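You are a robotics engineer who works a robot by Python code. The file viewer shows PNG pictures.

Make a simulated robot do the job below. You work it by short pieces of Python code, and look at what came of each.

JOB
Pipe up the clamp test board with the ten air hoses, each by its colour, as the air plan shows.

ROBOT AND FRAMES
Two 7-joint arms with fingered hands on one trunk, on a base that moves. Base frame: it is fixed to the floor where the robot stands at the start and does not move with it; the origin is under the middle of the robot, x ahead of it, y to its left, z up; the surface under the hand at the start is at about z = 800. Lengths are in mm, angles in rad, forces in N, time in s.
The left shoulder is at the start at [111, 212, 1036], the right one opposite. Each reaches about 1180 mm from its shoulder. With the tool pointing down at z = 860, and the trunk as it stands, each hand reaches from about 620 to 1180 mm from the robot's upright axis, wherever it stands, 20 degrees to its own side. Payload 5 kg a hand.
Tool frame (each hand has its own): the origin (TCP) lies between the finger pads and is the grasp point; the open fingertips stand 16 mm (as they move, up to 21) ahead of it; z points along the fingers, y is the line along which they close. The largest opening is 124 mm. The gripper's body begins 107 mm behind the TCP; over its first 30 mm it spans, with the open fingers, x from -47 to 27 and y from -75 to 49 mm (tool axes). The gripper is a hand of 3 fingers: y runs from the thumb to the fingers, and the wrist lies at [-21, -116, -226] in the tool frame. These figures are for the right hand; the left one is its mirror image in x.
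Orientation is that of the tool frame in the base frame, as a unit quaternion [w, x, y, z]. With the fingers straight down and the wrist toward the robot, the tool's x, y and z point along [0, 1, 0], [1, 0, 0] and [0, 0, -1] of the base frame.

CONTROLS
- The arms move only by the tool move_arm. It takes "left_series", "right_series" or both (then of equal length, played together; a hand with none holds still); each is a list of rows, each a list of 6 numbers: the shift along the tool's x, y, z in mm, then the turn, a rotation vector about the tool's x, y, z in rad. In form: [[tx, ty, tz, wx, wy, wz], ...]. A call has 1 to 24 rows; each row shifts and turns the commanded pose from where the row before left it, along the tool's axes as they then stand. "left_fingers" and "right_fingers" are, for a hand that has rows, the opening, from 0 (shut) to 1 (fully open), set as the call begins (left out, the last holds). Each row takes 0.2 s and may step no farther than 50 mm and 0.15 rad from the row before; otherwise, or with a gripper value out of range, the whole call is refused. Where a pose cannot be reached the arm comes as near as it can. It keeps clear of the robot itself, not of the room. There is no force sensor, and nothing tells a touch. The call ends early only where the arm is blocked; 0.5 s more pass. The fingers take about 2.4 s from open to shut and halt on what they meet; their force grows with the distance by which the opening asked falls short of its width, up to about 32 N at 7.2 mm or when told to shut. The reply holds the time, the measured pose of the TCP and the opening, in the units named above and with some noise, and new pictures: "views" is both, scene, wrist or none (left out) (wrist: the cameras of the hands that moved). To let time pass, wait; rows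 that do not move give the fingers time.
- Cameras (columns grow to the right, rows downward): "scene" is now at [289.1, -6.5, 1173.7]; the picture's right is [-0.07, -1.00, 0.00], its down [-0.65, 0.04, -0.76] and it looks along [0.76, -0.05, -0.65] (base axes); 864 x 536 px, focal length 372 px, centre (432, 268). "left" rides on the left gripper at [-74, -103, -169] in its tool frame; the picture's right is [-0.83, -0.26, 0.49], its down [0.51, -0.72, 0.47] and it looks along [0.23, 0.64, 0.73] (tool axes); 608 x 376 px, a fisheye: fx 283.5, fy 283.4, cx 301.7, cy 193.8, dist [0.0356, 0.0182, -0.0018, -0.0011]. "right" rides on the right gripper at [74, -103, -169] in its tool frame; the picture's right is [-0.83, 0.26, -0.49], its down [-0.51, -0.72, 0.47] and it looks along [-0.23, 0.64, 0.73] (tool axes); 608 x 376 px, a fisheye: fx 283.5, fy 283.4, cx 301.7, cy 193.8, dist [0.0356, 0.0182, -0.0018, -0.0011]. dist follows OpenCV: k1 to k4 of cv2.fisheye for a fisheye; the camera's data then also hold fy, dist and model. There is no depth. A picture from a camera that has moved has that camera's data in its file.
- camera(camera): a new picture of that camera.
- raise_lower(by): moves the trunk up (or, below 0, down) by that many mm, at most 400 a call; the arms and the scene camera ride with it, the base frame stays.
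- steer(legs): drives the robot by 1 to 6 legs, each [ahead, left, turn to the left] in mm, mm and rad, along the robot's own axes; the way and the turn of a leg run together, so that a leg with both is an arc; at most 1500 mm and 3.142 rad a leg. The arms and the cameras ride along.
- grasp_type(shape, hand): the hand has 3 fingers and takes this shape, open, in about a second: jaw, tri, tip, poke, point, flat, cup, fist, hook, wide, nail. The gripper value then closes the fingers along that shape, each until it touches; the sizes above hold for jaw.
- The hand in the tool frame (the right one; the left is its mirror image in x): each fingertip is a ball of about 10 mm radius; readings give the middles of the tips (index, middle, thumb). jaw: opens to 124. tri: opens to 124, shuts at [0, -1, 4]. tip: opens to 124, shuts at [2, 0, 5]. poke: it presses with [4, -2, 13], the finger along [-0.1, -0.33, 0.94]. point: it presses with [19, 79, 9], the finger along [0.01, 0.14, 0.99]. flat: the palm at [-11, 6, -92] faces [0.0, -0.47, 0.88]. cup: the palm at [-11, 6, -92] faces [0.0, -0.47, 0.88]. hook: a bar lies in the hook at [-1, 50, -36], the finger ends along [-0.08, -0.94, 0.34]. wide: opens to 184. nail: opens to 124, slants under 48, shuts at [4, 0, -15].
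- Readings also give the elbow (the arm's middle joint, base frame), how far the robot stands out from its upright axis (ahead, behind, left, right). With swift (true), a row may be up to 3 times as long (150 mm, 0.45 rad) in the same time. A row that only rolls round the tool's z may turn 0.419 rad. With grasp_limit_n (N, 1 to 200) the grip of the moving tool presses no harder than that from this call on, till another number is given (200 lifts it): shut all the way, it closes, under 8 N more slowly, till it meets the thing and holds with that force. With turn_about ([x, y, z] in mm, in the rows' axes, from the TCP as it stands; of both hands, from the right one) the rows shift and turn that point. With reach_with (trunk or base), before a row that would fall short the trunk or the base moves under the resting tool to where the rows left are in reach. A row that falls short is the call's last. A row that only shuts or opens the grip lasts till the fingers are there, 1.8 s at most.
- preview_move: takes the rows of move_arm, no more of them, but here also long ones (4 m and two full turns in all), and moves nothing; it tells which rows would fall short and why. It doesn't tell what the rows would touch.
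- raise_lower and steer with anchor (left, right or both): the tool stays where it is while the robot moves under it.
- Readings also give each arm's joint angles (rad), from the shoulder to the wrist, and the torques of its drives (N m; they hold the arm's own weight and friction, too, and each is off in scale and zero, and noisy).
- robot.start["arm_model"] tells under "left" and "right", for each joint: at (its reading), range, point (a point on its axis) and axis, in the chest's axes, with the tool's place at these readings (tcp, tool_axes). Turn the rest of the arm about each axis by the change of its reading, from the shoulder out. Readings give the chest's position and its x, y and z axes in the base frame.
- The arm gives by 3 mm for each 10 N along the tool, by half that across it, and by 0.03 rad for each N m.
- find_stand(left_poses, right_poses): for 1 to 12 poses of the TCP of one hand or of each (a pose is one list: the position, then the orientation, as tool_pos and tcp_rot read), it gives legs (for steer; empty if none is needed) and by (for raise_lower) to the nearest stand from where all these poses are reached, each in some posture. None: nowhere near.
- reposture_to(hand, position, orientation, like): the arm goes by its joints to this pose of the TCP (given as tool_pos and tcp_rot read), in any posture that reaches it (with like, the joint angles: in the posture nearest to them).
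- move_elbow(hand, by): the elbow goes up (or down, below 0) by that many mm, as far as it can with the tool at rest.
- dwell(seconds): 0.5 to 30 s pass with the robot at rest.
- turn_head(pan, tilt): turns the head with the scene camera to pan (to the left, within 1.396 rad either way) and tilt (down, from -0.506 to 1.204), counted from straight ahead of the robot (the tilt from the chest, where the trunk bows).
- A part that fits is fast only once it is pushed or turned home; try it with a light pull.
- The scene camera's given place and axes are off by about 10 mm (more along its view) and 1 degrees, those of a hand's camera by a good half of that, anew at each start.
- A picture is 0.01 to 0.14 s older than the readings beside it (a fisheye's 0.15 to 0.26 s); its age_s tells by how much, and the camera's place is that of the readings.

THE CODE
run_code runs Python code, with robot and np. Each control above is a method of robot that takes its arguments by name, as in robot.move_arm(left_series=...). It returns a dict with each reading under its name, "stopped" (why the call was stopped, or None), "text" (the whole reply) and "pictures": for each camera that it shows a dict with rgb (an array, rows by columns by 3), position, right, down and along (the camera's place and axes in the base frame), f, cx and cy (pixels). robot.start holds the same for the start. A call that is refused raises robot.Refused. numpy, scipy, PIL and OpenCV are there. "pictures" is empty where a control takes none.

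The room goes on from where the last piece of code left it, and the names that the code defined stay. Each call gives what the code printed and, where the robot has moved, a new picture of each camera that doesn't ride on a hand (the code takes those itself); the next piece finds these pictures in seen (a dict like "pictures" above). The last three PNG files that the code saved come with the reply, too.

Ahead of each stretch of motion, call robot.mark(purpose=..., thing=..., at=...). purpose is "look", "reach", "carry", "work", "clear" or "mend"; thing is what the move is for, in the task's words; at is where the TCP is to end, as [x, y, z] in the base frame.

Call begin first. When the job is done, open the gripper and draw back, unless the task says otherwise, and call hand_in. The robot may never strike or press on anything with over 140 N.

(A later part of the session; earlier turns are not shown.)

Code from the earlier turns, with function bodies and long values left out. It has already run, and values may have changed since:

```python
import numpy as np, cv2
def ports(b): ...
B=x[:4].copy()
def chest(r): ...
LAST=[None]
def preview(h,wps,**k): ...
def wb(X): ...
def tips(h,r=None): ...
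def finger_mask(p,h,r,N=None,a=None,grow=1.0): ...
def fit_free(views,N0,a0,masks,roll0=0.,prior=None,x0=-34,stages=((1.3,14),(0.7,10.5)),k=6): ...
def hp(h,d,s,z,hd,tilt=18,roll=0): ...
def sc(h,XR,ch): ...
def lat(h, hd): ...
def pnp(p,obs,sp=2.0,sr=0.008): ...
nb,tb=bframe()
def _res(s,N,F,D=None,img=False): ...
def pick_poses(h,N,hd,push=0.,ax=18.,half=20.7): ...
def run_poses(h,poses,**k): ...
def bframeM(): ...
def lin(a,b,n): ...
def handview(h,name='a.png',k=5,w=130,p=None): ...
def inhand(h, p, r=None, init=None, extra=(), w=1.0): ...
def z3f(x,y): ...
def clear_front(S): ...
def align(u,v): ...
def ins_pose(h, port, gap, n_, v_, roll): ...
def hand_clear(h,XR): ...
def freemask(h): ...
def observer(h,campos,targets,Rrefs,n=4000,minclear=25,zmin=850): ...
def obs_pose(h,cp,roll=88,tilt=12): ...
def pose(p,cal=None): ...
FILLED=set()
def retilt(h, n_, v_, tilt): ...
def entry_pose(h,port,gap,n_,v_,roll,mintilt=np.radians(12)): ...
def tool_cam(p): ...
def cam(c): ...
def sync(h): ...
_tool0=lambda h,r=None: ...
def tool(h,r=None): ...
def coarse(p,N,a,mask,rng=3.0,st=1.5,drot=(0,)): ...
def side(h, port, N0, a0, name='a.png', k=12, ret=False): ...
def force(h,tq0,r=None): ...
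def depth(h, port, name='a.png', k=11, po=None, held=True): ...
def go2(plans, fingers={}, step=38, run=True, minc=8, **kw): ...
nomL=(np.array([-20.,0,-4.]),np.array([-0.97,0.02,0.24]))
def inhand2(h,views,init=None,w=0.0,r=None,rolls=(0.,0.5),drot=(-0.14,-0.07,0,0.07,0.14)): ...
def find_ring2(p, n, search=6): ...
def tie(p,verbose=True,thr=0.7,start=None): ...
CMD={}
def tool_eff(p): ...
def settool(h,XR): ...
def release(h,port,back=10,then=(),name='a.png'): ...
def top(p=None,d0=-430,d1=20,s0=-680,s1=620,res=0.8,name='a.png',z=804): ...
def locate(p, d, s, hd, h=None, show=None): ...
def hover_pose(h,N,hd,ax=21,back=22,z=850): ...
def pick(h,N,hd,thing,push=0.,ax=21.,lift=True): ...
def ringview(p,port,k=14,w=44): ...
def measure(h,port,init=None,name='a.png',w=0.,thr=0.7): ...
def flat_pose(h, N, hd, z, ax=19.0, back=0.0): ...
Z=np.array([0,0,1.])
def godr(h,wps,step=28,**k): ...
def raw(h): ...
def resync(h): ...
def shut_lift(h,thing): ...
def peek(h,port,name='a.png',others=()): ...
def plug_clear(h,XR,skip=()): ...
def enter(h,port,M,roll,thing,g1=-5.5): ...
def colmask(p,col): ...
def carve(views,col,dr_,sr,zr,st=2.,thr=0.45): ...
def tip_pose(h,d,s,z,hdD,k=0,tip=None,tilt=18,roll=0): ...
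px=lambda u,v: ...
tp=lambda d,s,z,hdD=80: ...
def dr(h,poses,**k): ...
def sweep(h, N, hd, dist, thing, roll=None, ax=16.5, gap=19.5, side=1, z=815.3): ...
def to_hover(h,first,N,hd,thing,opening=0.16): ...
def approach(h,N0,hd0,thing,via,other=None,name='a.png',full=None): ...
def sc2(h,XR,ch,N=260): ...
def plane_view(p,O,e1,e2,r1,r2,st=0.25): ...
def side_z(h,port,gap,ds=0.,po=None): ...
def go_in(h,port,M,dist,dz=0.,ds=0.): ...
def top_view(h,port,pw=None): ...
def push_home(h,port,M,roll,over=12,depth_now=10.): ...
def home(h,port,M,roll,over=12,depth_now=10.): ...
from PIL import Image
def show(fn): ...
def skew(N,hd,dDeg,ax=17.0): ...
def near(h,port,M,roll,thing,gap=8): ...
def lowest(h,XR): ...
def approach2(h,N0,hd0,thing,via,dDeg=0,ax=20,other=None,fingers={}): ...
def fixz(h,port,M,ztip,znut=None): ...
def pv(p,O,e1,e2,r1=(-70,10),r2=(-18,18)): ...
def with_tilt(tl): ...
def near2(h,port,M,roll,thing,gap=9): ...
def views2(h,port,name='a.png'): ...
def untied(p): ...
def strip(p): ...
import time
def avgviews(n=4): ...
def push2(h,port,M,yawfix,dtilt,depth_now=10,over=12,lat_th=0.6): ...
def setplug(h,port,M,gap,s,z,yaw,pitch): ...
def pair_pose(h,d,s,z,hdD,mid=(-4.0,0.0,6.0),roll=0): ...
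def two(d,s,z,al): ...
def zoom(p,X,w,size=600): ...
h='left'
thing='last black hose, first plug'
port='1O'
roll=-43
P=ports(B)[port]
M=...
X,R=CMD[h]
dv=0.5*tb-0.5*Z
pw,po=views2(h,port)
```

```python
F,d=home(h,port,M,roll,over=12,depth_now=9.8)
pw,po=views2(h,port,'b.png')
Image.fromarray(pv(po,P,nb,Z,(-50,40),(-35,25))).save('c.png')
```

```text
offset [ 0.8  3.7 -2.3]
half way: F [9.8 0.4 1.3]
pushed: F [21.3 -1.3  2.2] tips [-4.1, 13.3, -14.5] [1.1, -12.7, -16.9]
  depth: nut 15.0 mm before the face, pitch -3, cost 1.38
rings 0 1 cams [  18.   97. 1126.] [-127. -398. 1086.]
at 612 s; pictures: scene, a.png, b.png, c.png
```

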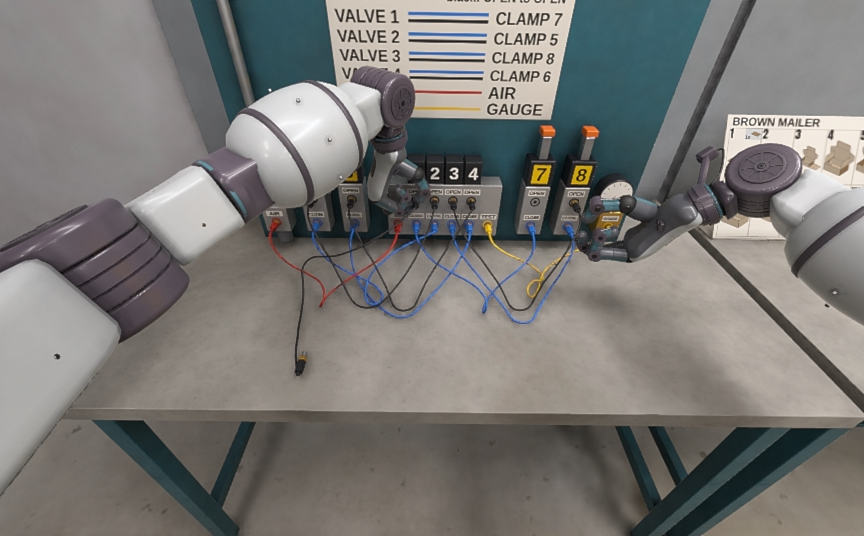

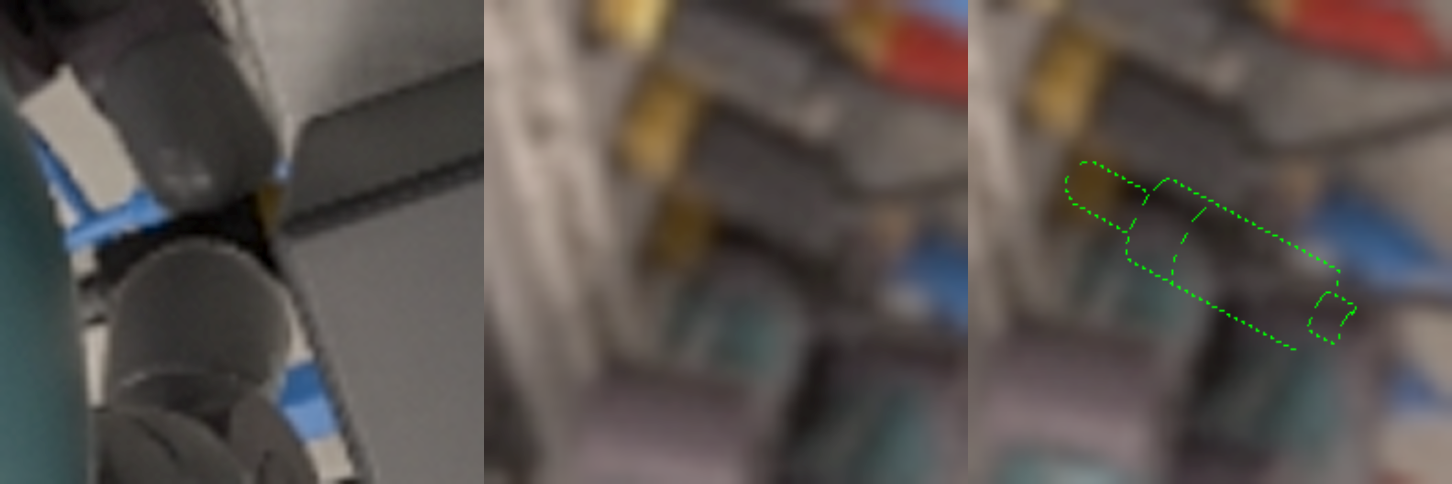

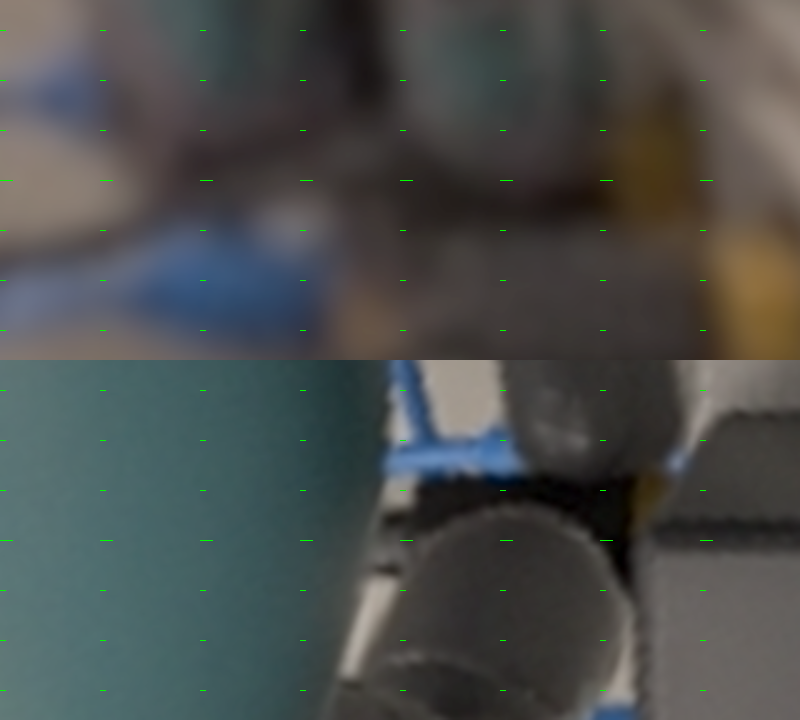

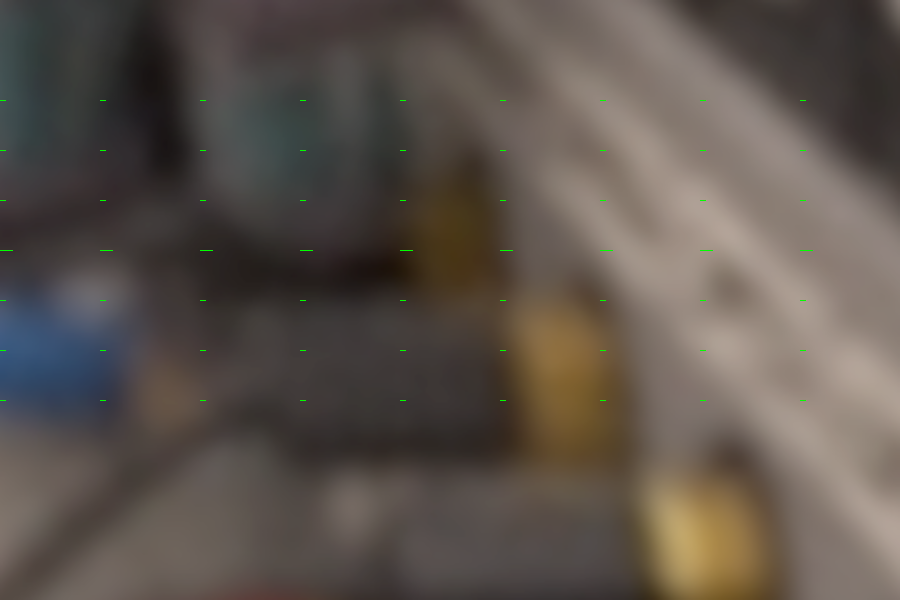

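```python
release(h,port,back=10.5)
CMD[h]=LAST[0][h+'_raw']; settool(h,CMD[h])
pw=cam('left'); ps=cam('scene')
Pm=(ports(B)['2O']+ports(B)['3O'])/2
I,dd,ss=plane_view(pw,Pm,nb,tb,(-45,12),(-80,80))
im=cv2.resize(np.clip(I,0,255).astype(np.uint8)[::-1],None,fx=2.2,fy=2.2).transpose(1,0,2)[::-1].copy(); Image.fromarray(im).save('b.png')
top(ps,-440,-40,60,460,0.45,'c.png',z=804)
```

```text
unloaded F [-5.8 -2.2  0.5] opened 21.0
  depth: nut 1.0 mm before the face, pitch 3, cost 1.43
  depth: nut 2.0 mm before the face, pitch -3, cost 1.97
at 615 s; pictures: scene, a.png, b.png, c.png
```

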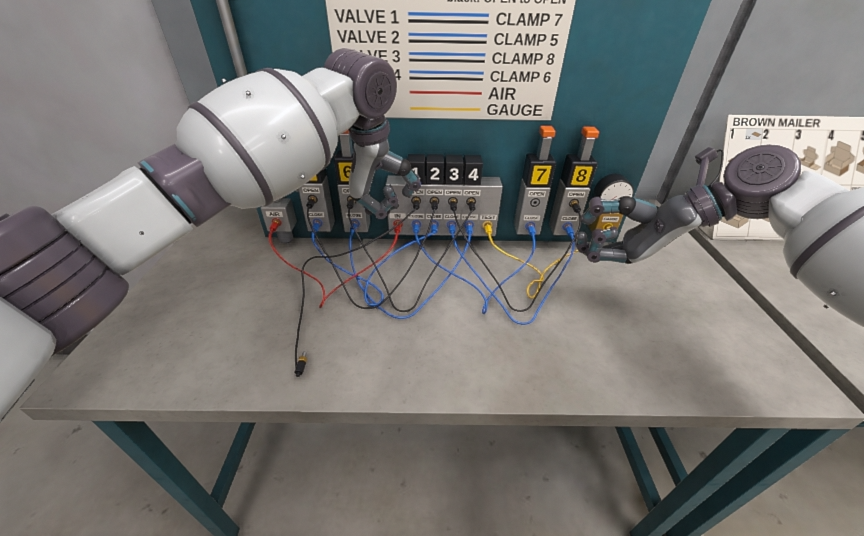

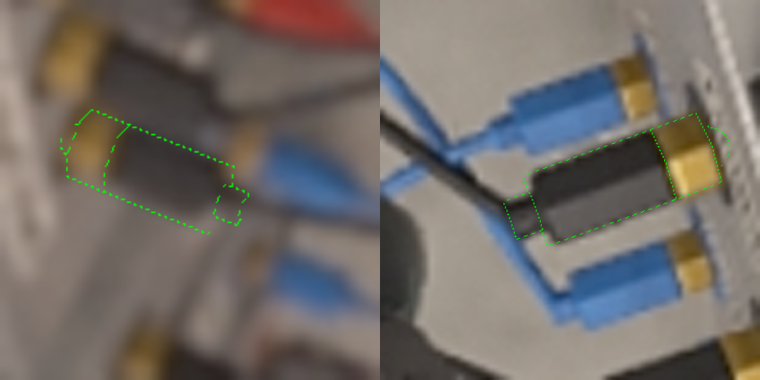

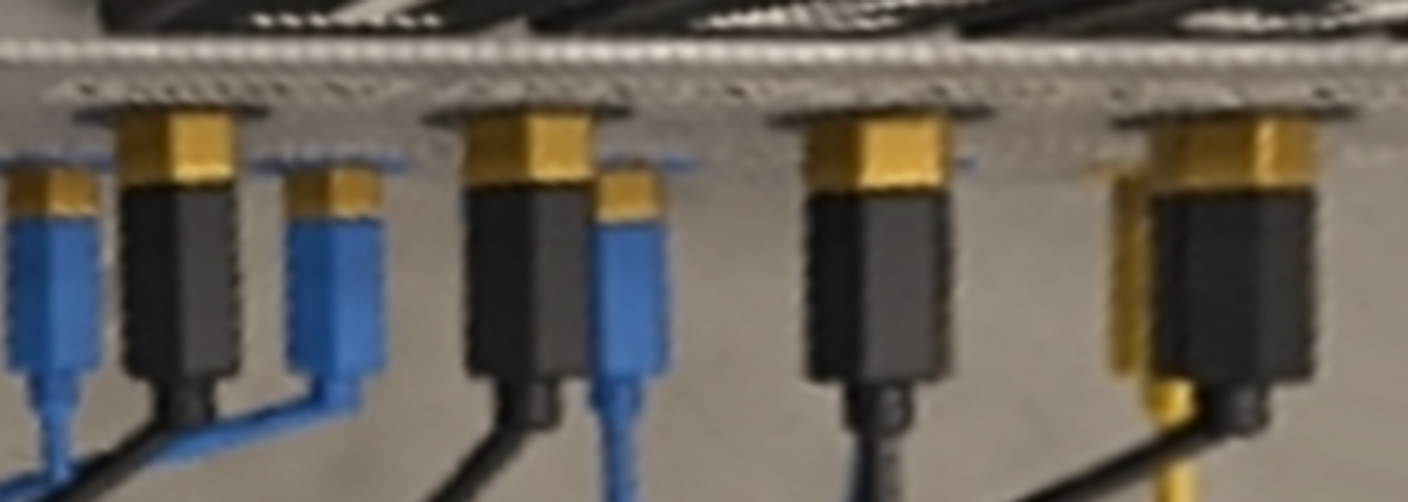

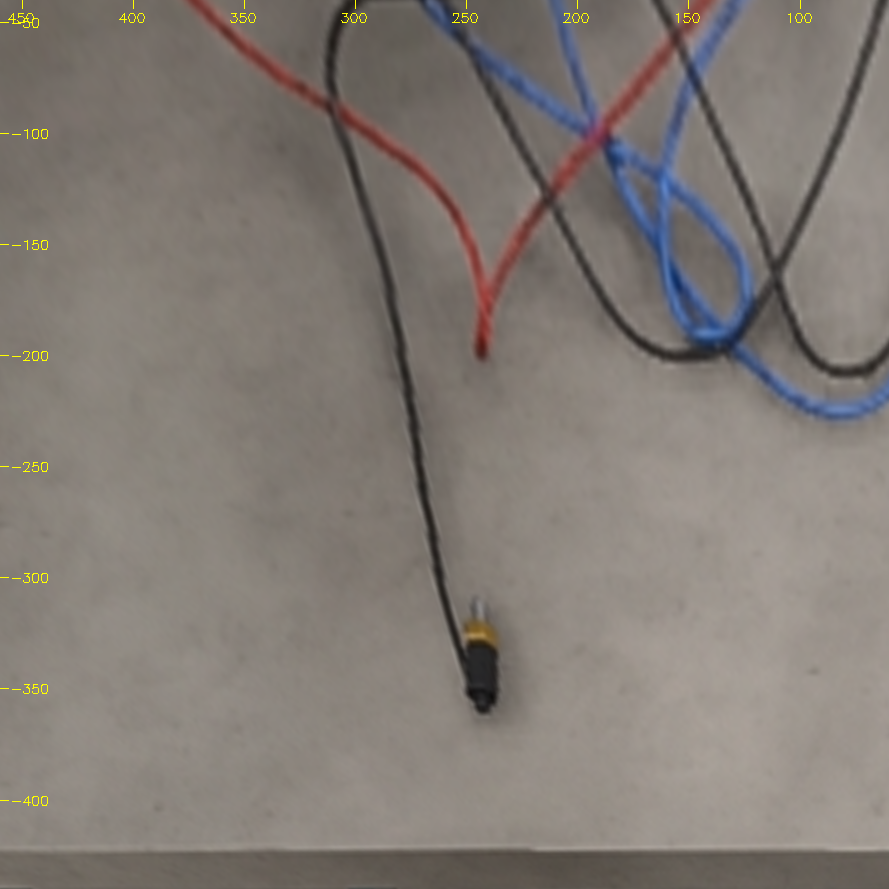

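```python
Cb,hCb=locate(ps,-321,243,2)
ch=chest(LAST[0])
for rl in (-35,-45,-55):
    print(rl,[sc2('left',ins_pose('left','7O',g,*nomL,rl),ch) for g in (120,28,-14,-26)],plug_clear('left',ins_pose('left','7O',-14,*nomL,rl)),hand_clear('left',ins_pose('left','7O',-14,*nomL,rl)))
for hdD in (-10,-25,-50,-75,-100): print(hdD,sc2('left',tip_pose('left',-329,258,818,hdD),ch))
O=obs_pose('right',(-125,-620,1085)); print(lowest('right',O),sc2('right',O,ch))
```

```text
plug at [-325.8  243.7  806. ] heading 3.6 cost 1.30
-35 [0.23, 0.28, 0.14, -1] {} [ 16.   6. 115.]
-45 [0.26, 0.36, 0.27, 0.22] {'4O': 39.9, 'TEST': 39.7} [ 16.   6. 109.]
-55 [0.3, 0.39, 0.36, 0.33] {'4O': 26.5, 'TEST': 31.0, '7C': 33.3} [ 16.   6. 102.]
-10 0.02
-25 0.18
-50 0.24
-75 0.24
-100 0.33
d -298..-142 s -666..-447 zmin 911 0.54
at 615 s; pictures: none, as the robot has not moved
```

```python
h='left'; thing='last black hose, second plug'
Hv=tip_pose(h,-338,266,846,-32)
robot.mark(purpose='reach',thing=thing,at=tip_pose(h,-333,262,819,-32)[0].tolist())
r=go2({h:[hp(h,-200,160,965,-14,18,-28),hp(h,-315,232,890,-28,18,-5),Hv],'right':[O]})
pw=cam(h); ps=cam('scene')
N,hd=locate(pw,-324,243.5,3,h=h,show='a.png')
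top(pw,-400,-260,180,320,0.2,'b.png',z=805)
Image.fromarray(cv2.resize(pw['rgb'],None,fx=2,fy=2,interpolation=cv2.INTER_CUBIC)).save('c.png')
print([wb(t).round(1) for t in tips(h,r)], wb(pose(pw)[0]).round())
```

```text
left rows 12 clear board/parts/bench [69. 63. 35.]
right rows 12 clear board/parts/bench [150. 138. 109.]
between arms 309
left err [ 0.4  0.5 -1.4] q [ 1.78  0.92 -1.55  2.25  0.62 -1.87  2.51] open 20.6
right err [-2.   0.9  0.1] q [ 1.59  1.05 -0.84  1.07  2.1  -1.54  1.72] open 20.8
plug at [-325.7  243.8  806. ] heading -0.9 cost 1.14
[array([-337.4,  266.5,  844.5]), array([-375.2,  256.1,  878.8]), array([-357.5,  232.3,  844.2])] [-376.  146. 1001.]
at 618 s; pictures: scene, a.png, b.png, c.png
```

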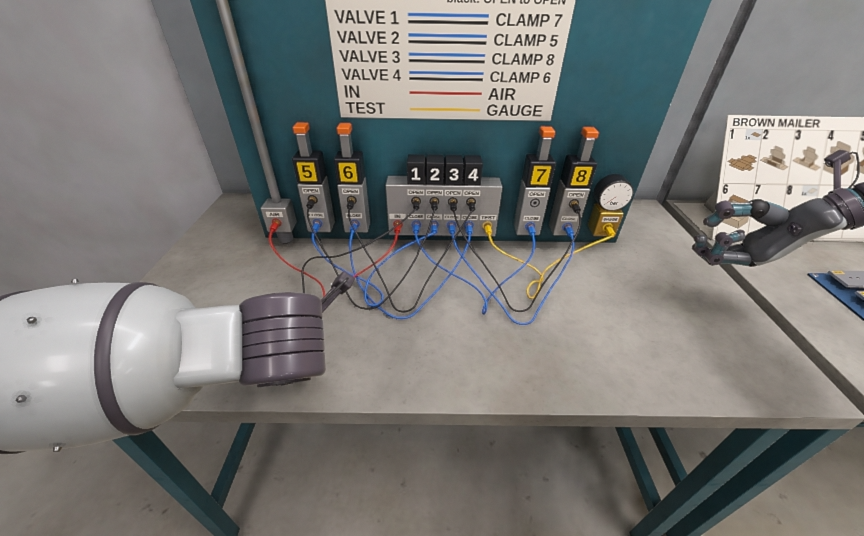

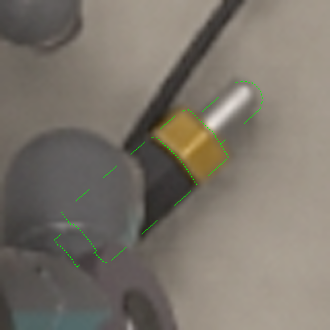

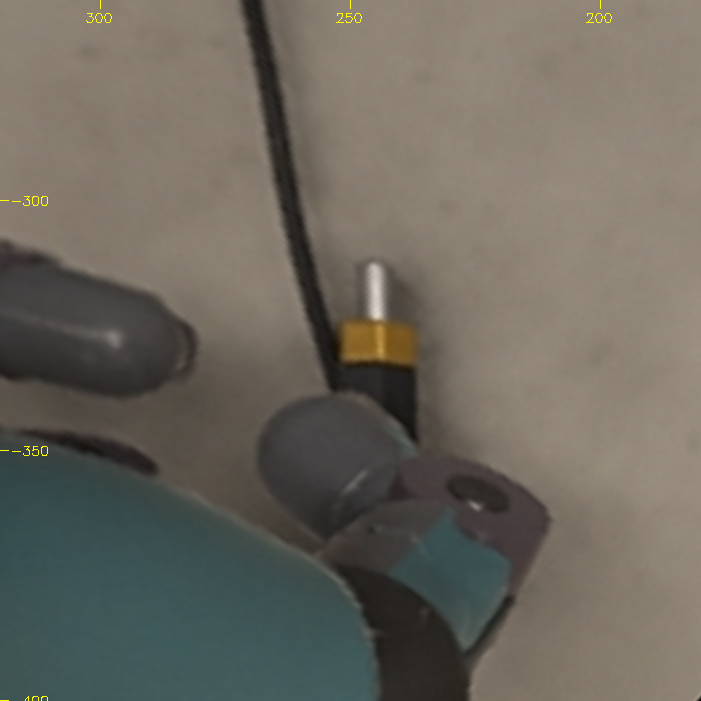

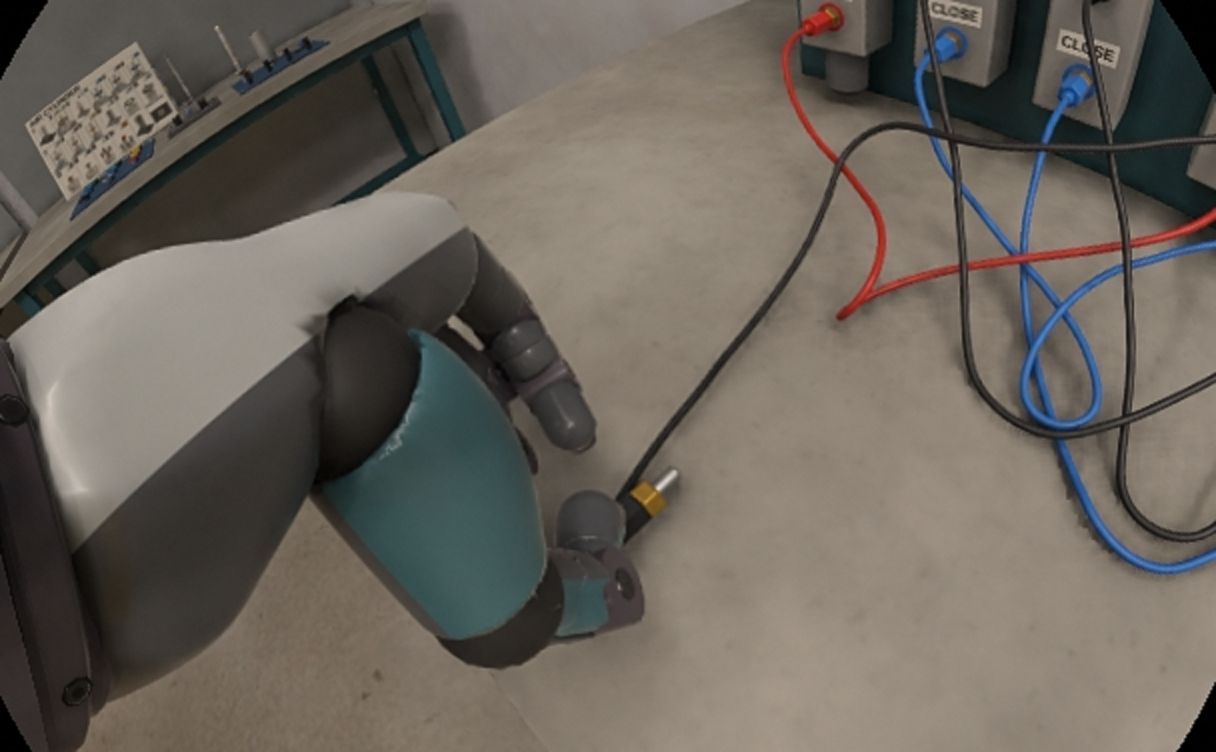

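```python
CMD[h]=LAST[0].get(h+'_raw',tool(h)); settool(h,CMD[h])
Cc=np.array([-351.0,242.8])
def arcp(th,z,hdD,rad=19,latr=15):
    t=np.radians(th); q_=Cc+rad*np.array([np.cos(t),np.sin(t)])+latr*np.array([-np.sin(t),np.cos(t)])
    return tip_pose(h,q_[0],q_[1],z,hdD)
PS=[arcp(15,832,-32,20,17),arcp(12,820,-33,20,17),arcp(-6,819,-37),arcp(-22,818.5,-43),arcp(-38,817,-51),arcp(-54,816,-59),arcp(-70,816,-67),arcp(-85,816,-75),arcp(-98,816,-83),arcp(-92,828,-88,17,17)]
robot.mark(purpose='work',thing=thing+', turned to lie straight',at=PS[-2][0].tolist())
r=dr(h,PS)
pw=cam(h); ps=cam('scene')
top(pw,-420,-280,160,300,0.2,'b.png',z=805); top(ps,-420,-280,160,300,0.2,'a.png',z=805)
print([wb(t).round(1) for t in tips(h,r)])
```

```text
[array([-334.6,  224.6,  829.8]), array([-364.6,  250.4,  863.8]), array([-374.2,  222.2,  829.3])]
at 620 s; pictures: scene, b.png, a.png
```

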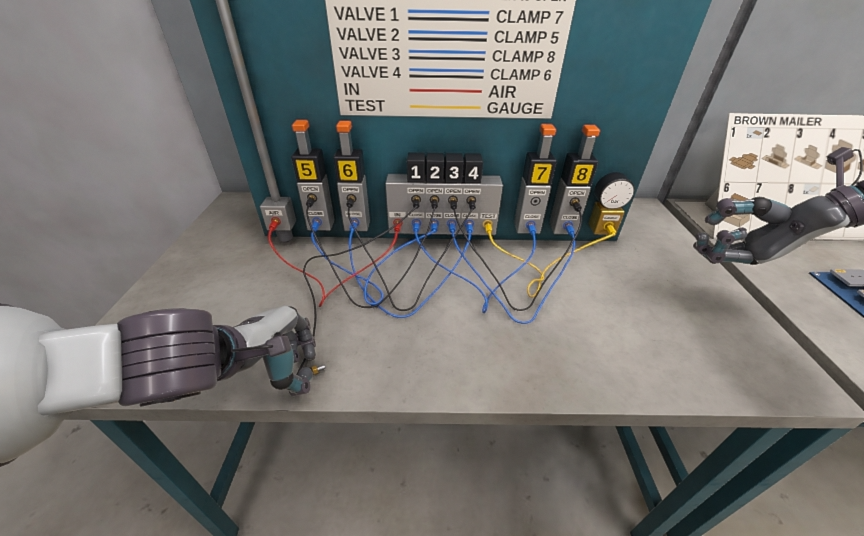

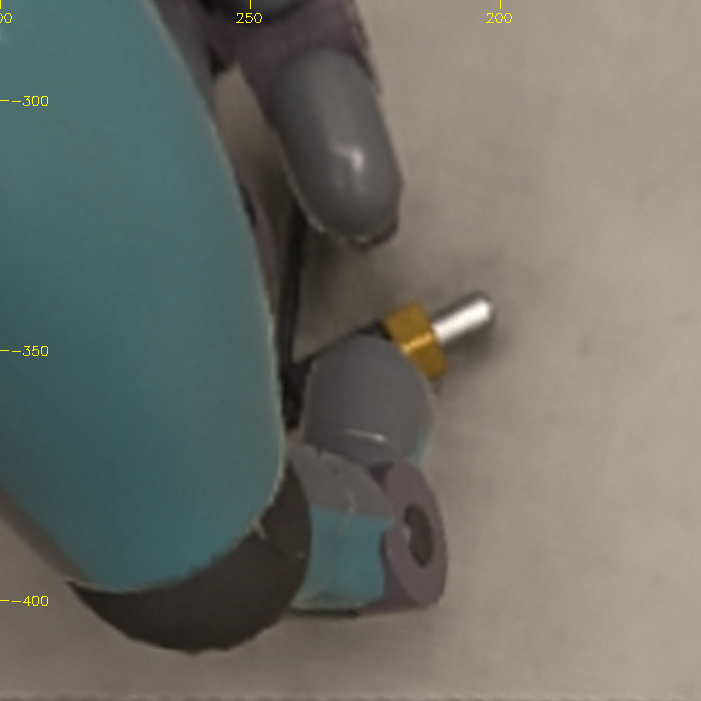

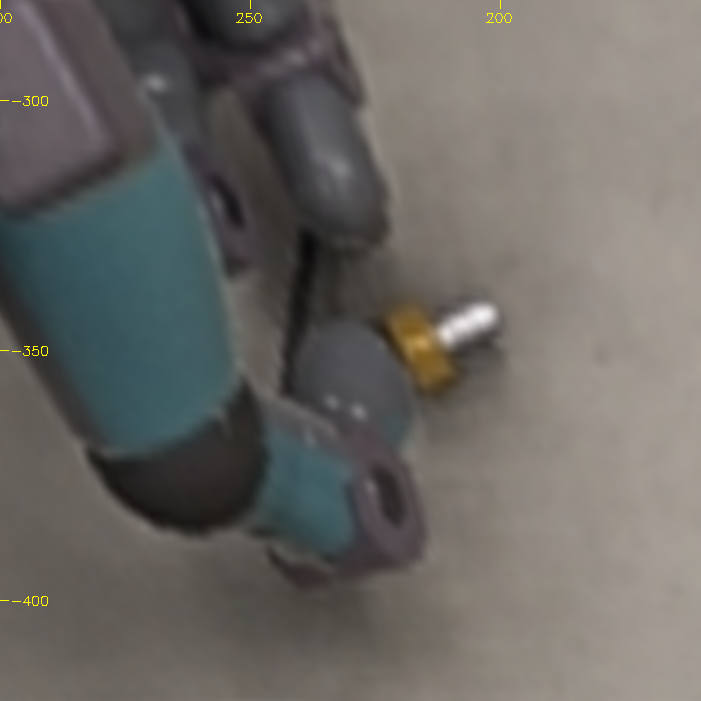

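```python
Cc=np.array([-362.0,243.0])
PS=[arcp(-63,820,-88,30,17.5),arcp(-64,814,-89,30,16.5),arcp(-76,813.5,-93,29,13),arcp(-90,813.5,-99,29,12.5),arcp(-104,813.5,-105,29,12.5),arcp(-100,826,-107,24,17),arcp(-100,846,-108,-4,20.7)]
robot.mark(purpose='work',thing=thing+', turned to lie straight',at=PS[-3][0].tolist())
r=dr(h,PS)
pw=cam(h); ps=cam('scene'); CMD[h]=tool_eff(pw); settool(h,CMD[h])
top(pw,-420,-280,160,300,0.2,'b.png',z=805); top(ps,-420,-280,160,300,0.2,'a.png',z=805)
print([wb(t).round(1) for t in tips(h,r)])
```

```text
[array([-341.9,  243. ,  844.4]), array([-361.2,  277.2,  878.5]), array([-380. ,  254. ,  844.1])]
at 622 s; pictures: scene, b.png, a.png
```

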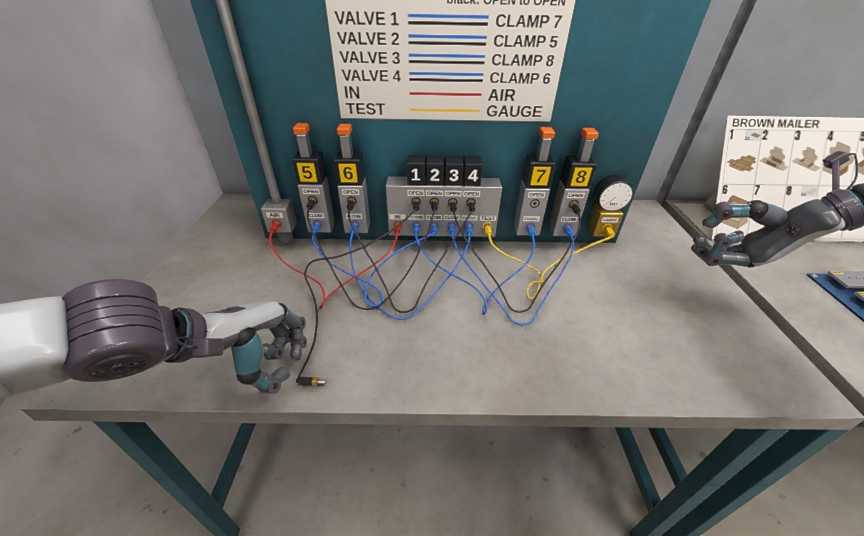

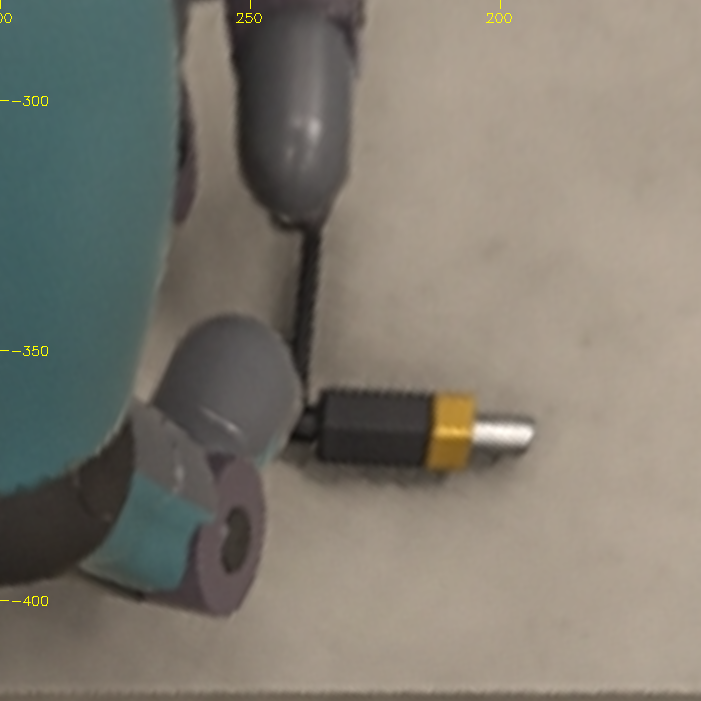

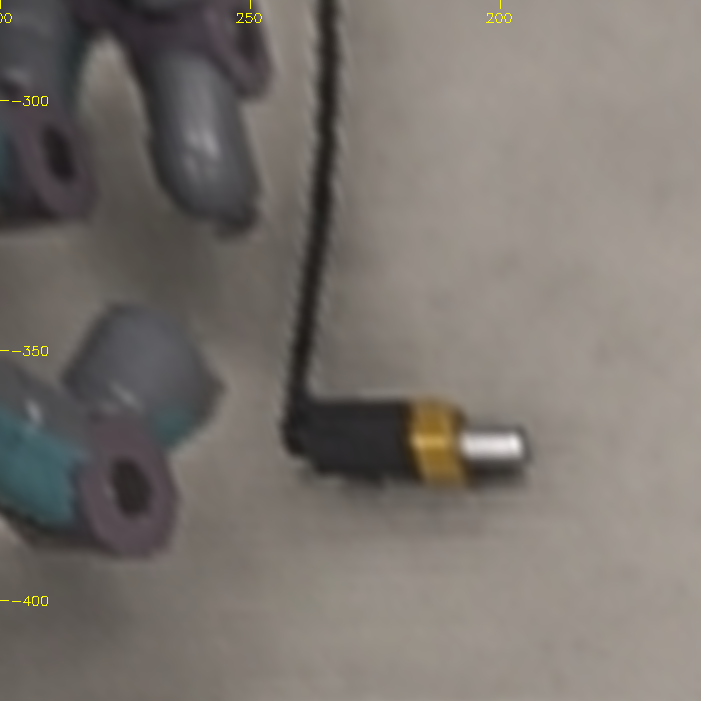

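```python
N,hd=locate(pw,-366,205.5,-92,h=h,show='b.png')
N2,hd2=skew(N,hd,-11,ax=18.5)
r=pick(h,N2,hd2,thing)
handview(h)
```

```text
plug at [-367.1  206.8  806. ] heading -93.3 cost 0.70
shut: open 9.5 tips [-6.8, 13.2, -14.9] [-3.0, -15.5, -17.0]
lifted: open 5.3
at 626 s; pictures: scene, b.png, a.png
```

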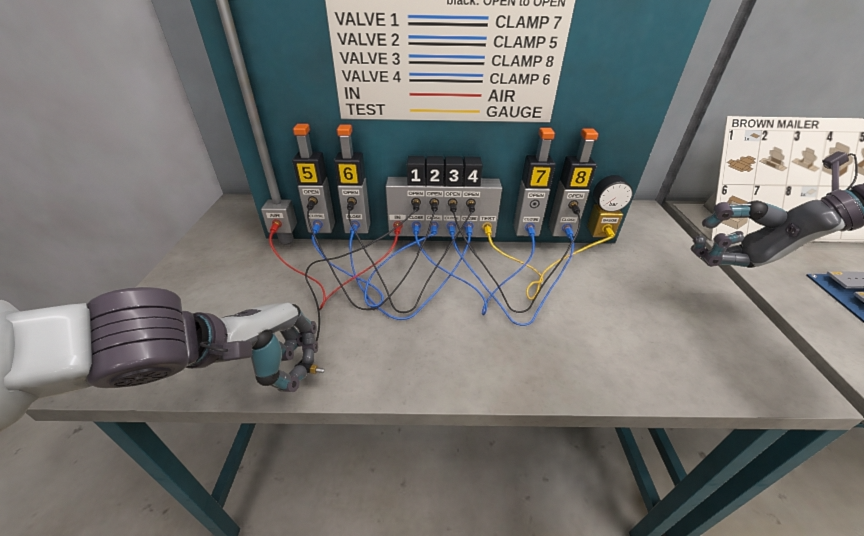

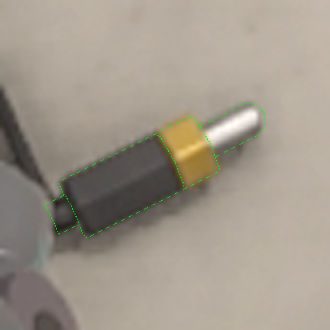

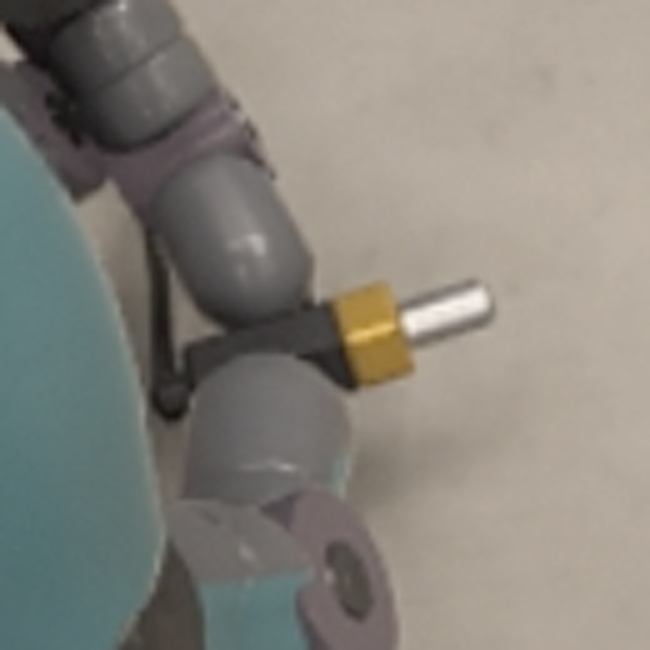

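```python
port='7O'; roll=-50; P=ports(B)[port]
E=ins_pose(h,port,28,*nomL,roll)
robot.mark(purpose='carry',thing=thing+' to clamp 7 OPEN',at=E[0].tolist())
r=go2({h:[hp(h,-385,170,920,-88,18,-8),hp(h,-395,0,965,-62,18,-26),hp(h,-320,-155,965,-30,18,-42),hp(h,-160,-200,950,-5,18,-50),E]},grasp_limit_n=15)
if r:
    M=measure(h,port)
    pw,po=views2(h,port,'b.png')
```

```text
left rows 22 clear board/parts/bench [58. 48. 52.]
between arms 209
left err [ 0.2  1.5 -0.8] q [ 2.    0.02 -1.4   0.95  1.34 -1.35  2.64] open 4.0
in hand: nut [-21.5  -1.6  -4.3] axis [-0.97 -0.03  0.25] seat [-4.5 -1.  -8.7] roll 4 cost 1.81 | yaw -2.3 pitch 2.1 | one-view tip off [-0.2 -0.5 -1.7]
  rings ['7O'] 1 tip from 7O [-26.5   0.4   1.4]
rings 1 1 cams [ -36. -140. 1120.] [-127. -614. 1087.]
at 631 s; pictures: scene, a.png, b.png
```

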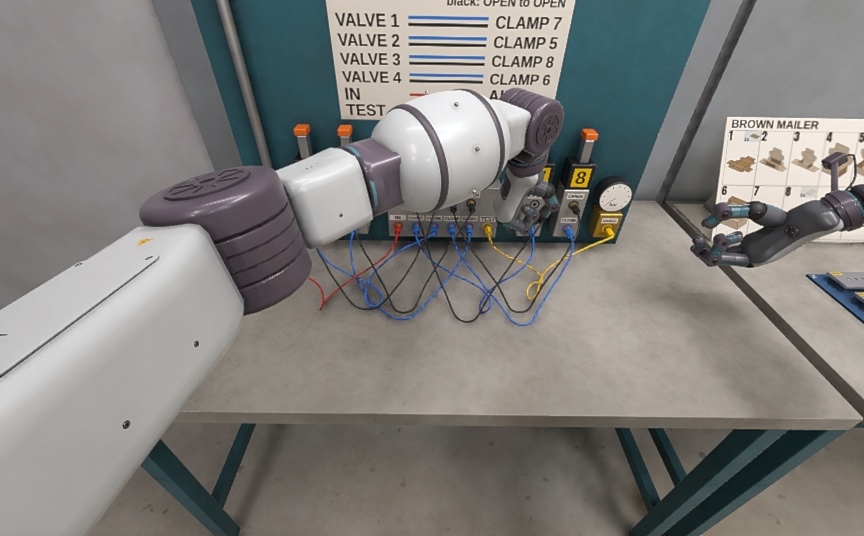

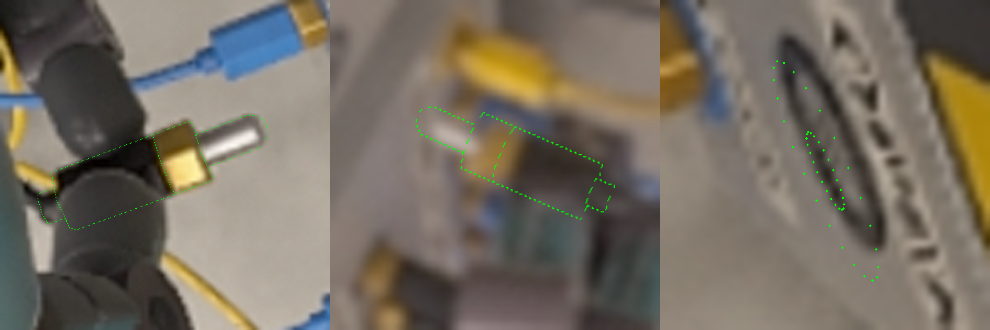

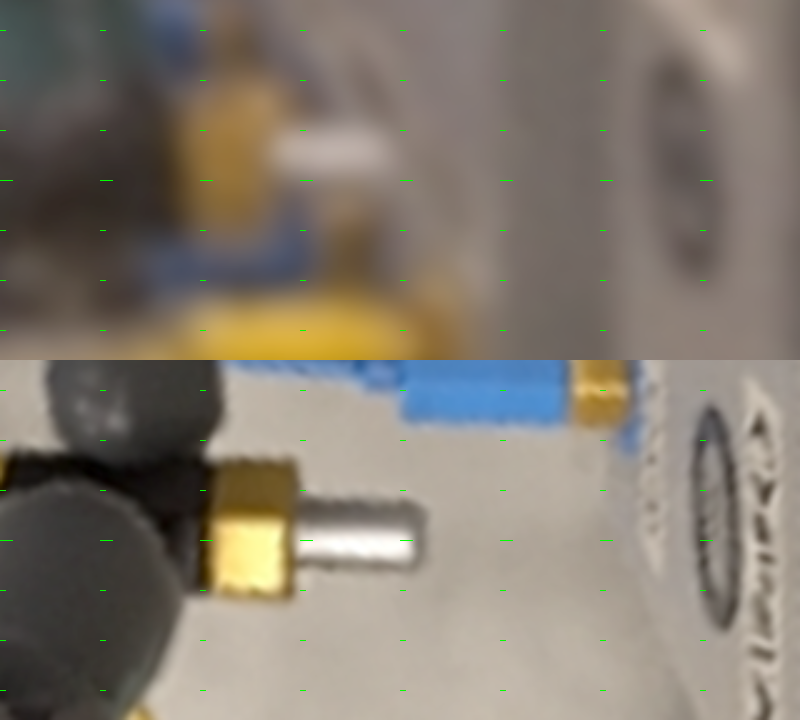

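```python
setplug(h,port,M,28.2,-1.25,1.26,-1.7,2.0)
print(hand_clear(h,entry_pose(h,port,-14,M['n'],M['v'],roll)),preview(h,[entry_pose(h,port,5,M['n'],M['v'],roll),entry_pose(h,port,-30,M['n'],M['v'],roll)]))
pw,po=near2(h,port,M,roll,thing,gap=5)
```

```text
[-19.5  -2.7  -3.3] [-0.97 -0.03  0.24]
[ 11.   6. 105.] every row is in reach
left fingertips at the last pose, as now bent (base frame): [[915.0, -260.0, 930.0], [879.0, -237.0, 975.0], [915.0, -276.0, 951.0]]
rings 0 1 cams [  -7. -136. 1119.] [-127. -614. 1087.]
at 632 s; pictures: scene, a.png
```

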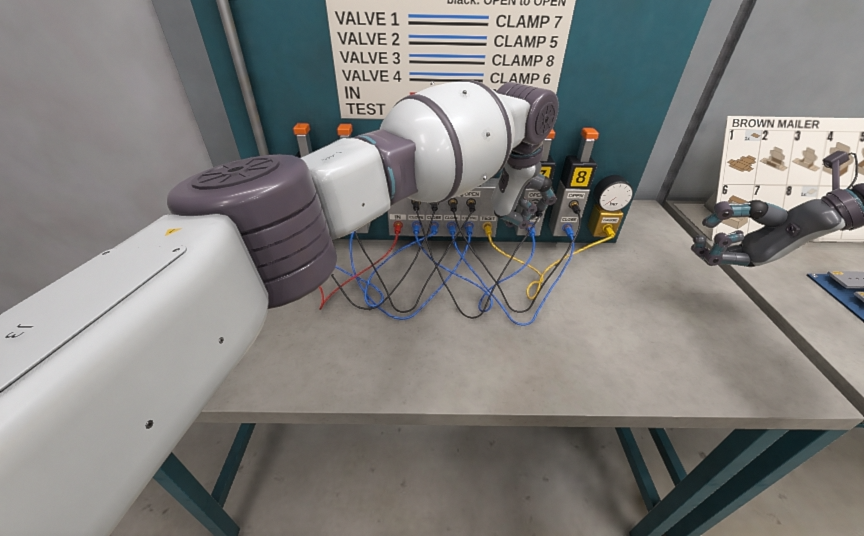

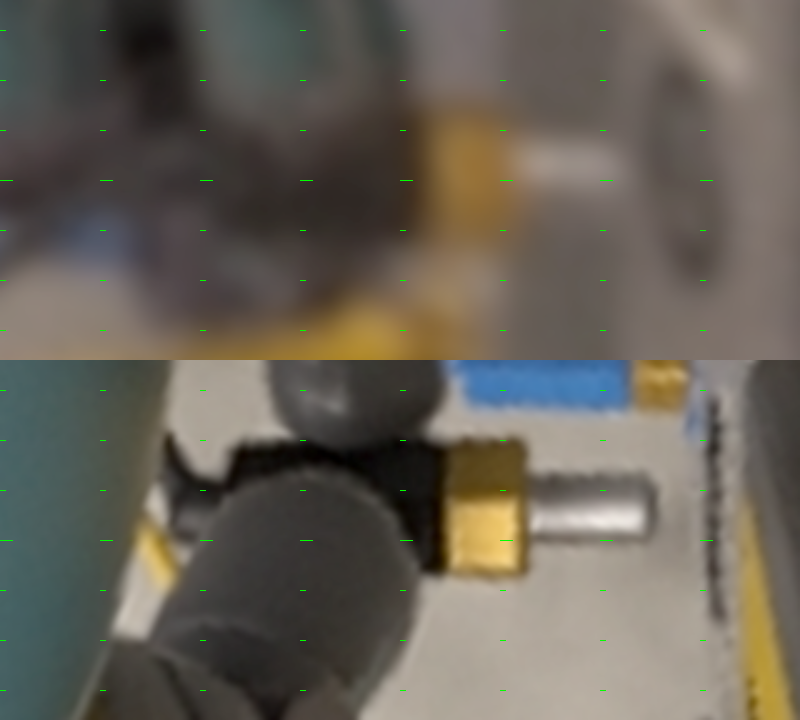

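```python
X,R=CMD[h]
robot.mark(purpose='work',thing=thing+' into '+port,at=(X+10*nb).tolist())
dr(h,lin(CMD[h],(X+10*nb,R),3))
print(force(h,M['tq']).round(1))
pw,po=views2(h,port)
```

```text
[ 3.3 -0.9 -0.4]
rings 0 0 cams [   1. -139. 1119.] [-127. -614. 1087.]
at 633 s; pictures: scene, a.png
```

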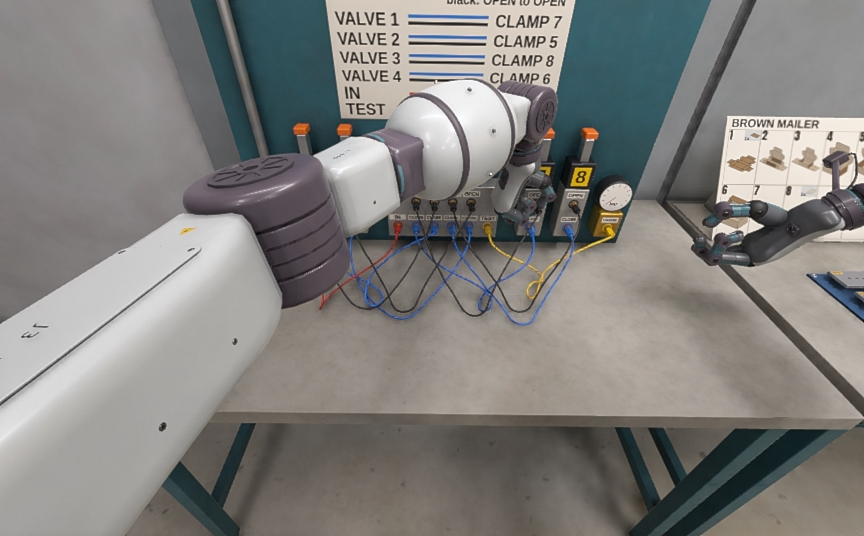

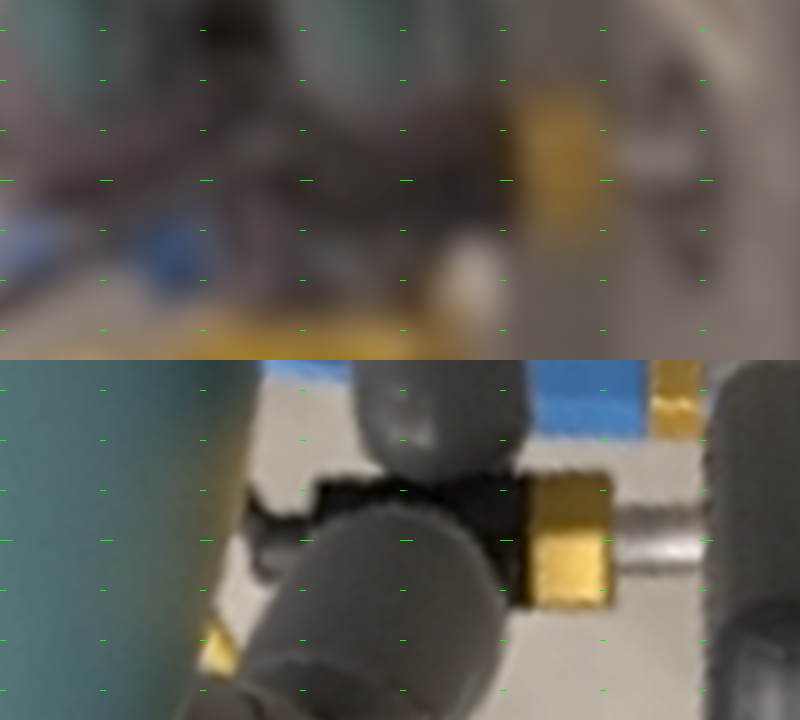

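```python
F=with_tilt(16.5)(h,port,M,roll,12,9.8)
pw,po=views2(h,port)
```

```text
offset [-0.7  0.   0. ]
half way: F [11.9 -0.8  2.4]
pushed: F [24.3 -3.5  3.1] tips [-6.2, 13.0, -12.9] [0.3, -12.8, -17.0]
rings 0 1 cams [   8. -140. 1120.] [-129. -613. 1087.]
at 635 s; pictures: scene, a.png
```

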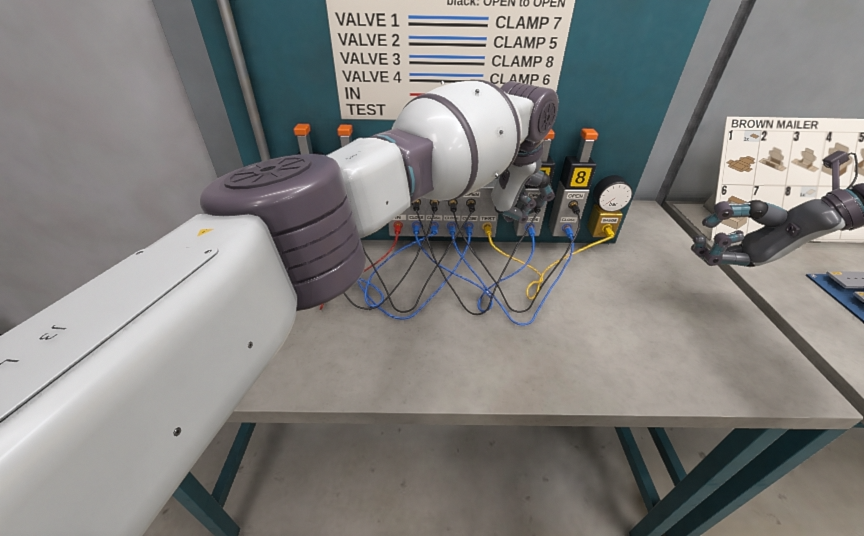

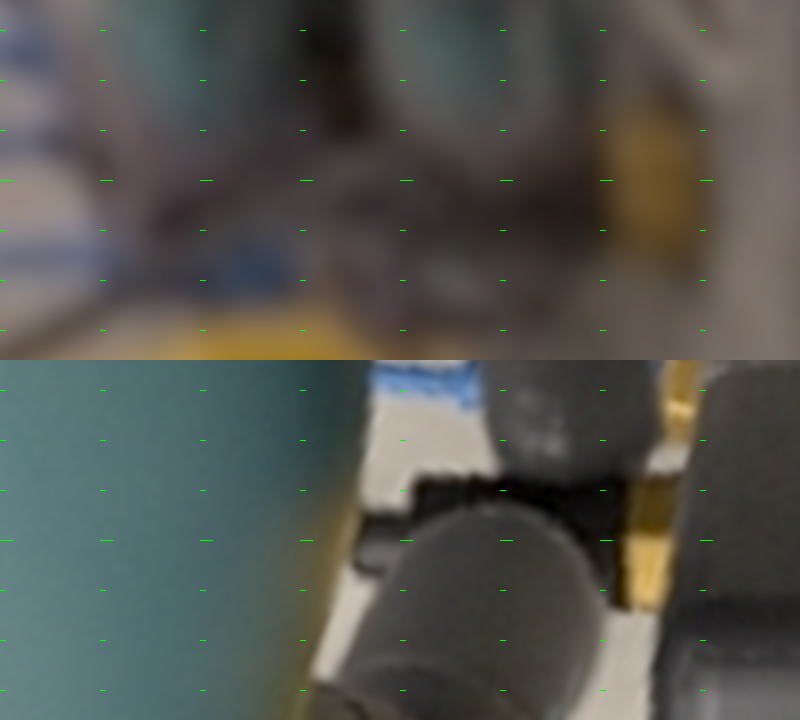

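```python
release(h,port,back=10.5)
CMD[h]=LAST[0][h+'_raw']; settool(h,CMD[h])
pw=cam('left'); pr=cam('right')
Image.fromarray(cv2.resize(pw['rgb'],None,fx=2.4,fy=2.4,interpolation=cv2.INTER_CUBIC)).save('b.png')
Image.fromarray(cv2.resize(pr['rgb'][::-1,::-1],None,fx=2.4,fy=2.4,interpolation=cv2.INTER_CUBIC)).save('c.png')
print(sorted(FILLED),len(FILLED))
```

```text
unloaded F [-1.9  2.1  0.3] opened 19.9
  depth: nut 2.0 mm before the face, pitch 0, cost 1.50
  depth: nut 1.5 mm before the face, pitch 0, cost 1.51
['1C', '1O', '2C', '2O', '3C', '3O', '4C', '4O', '5C', '5O', '6C', '6O', '7C', '7O', '8C', '8O', 'AIR', 'GAUGE', 'IN', 'TEST'] 20
at 638 s; pictures: scene, a.png, b.png, c.png
```

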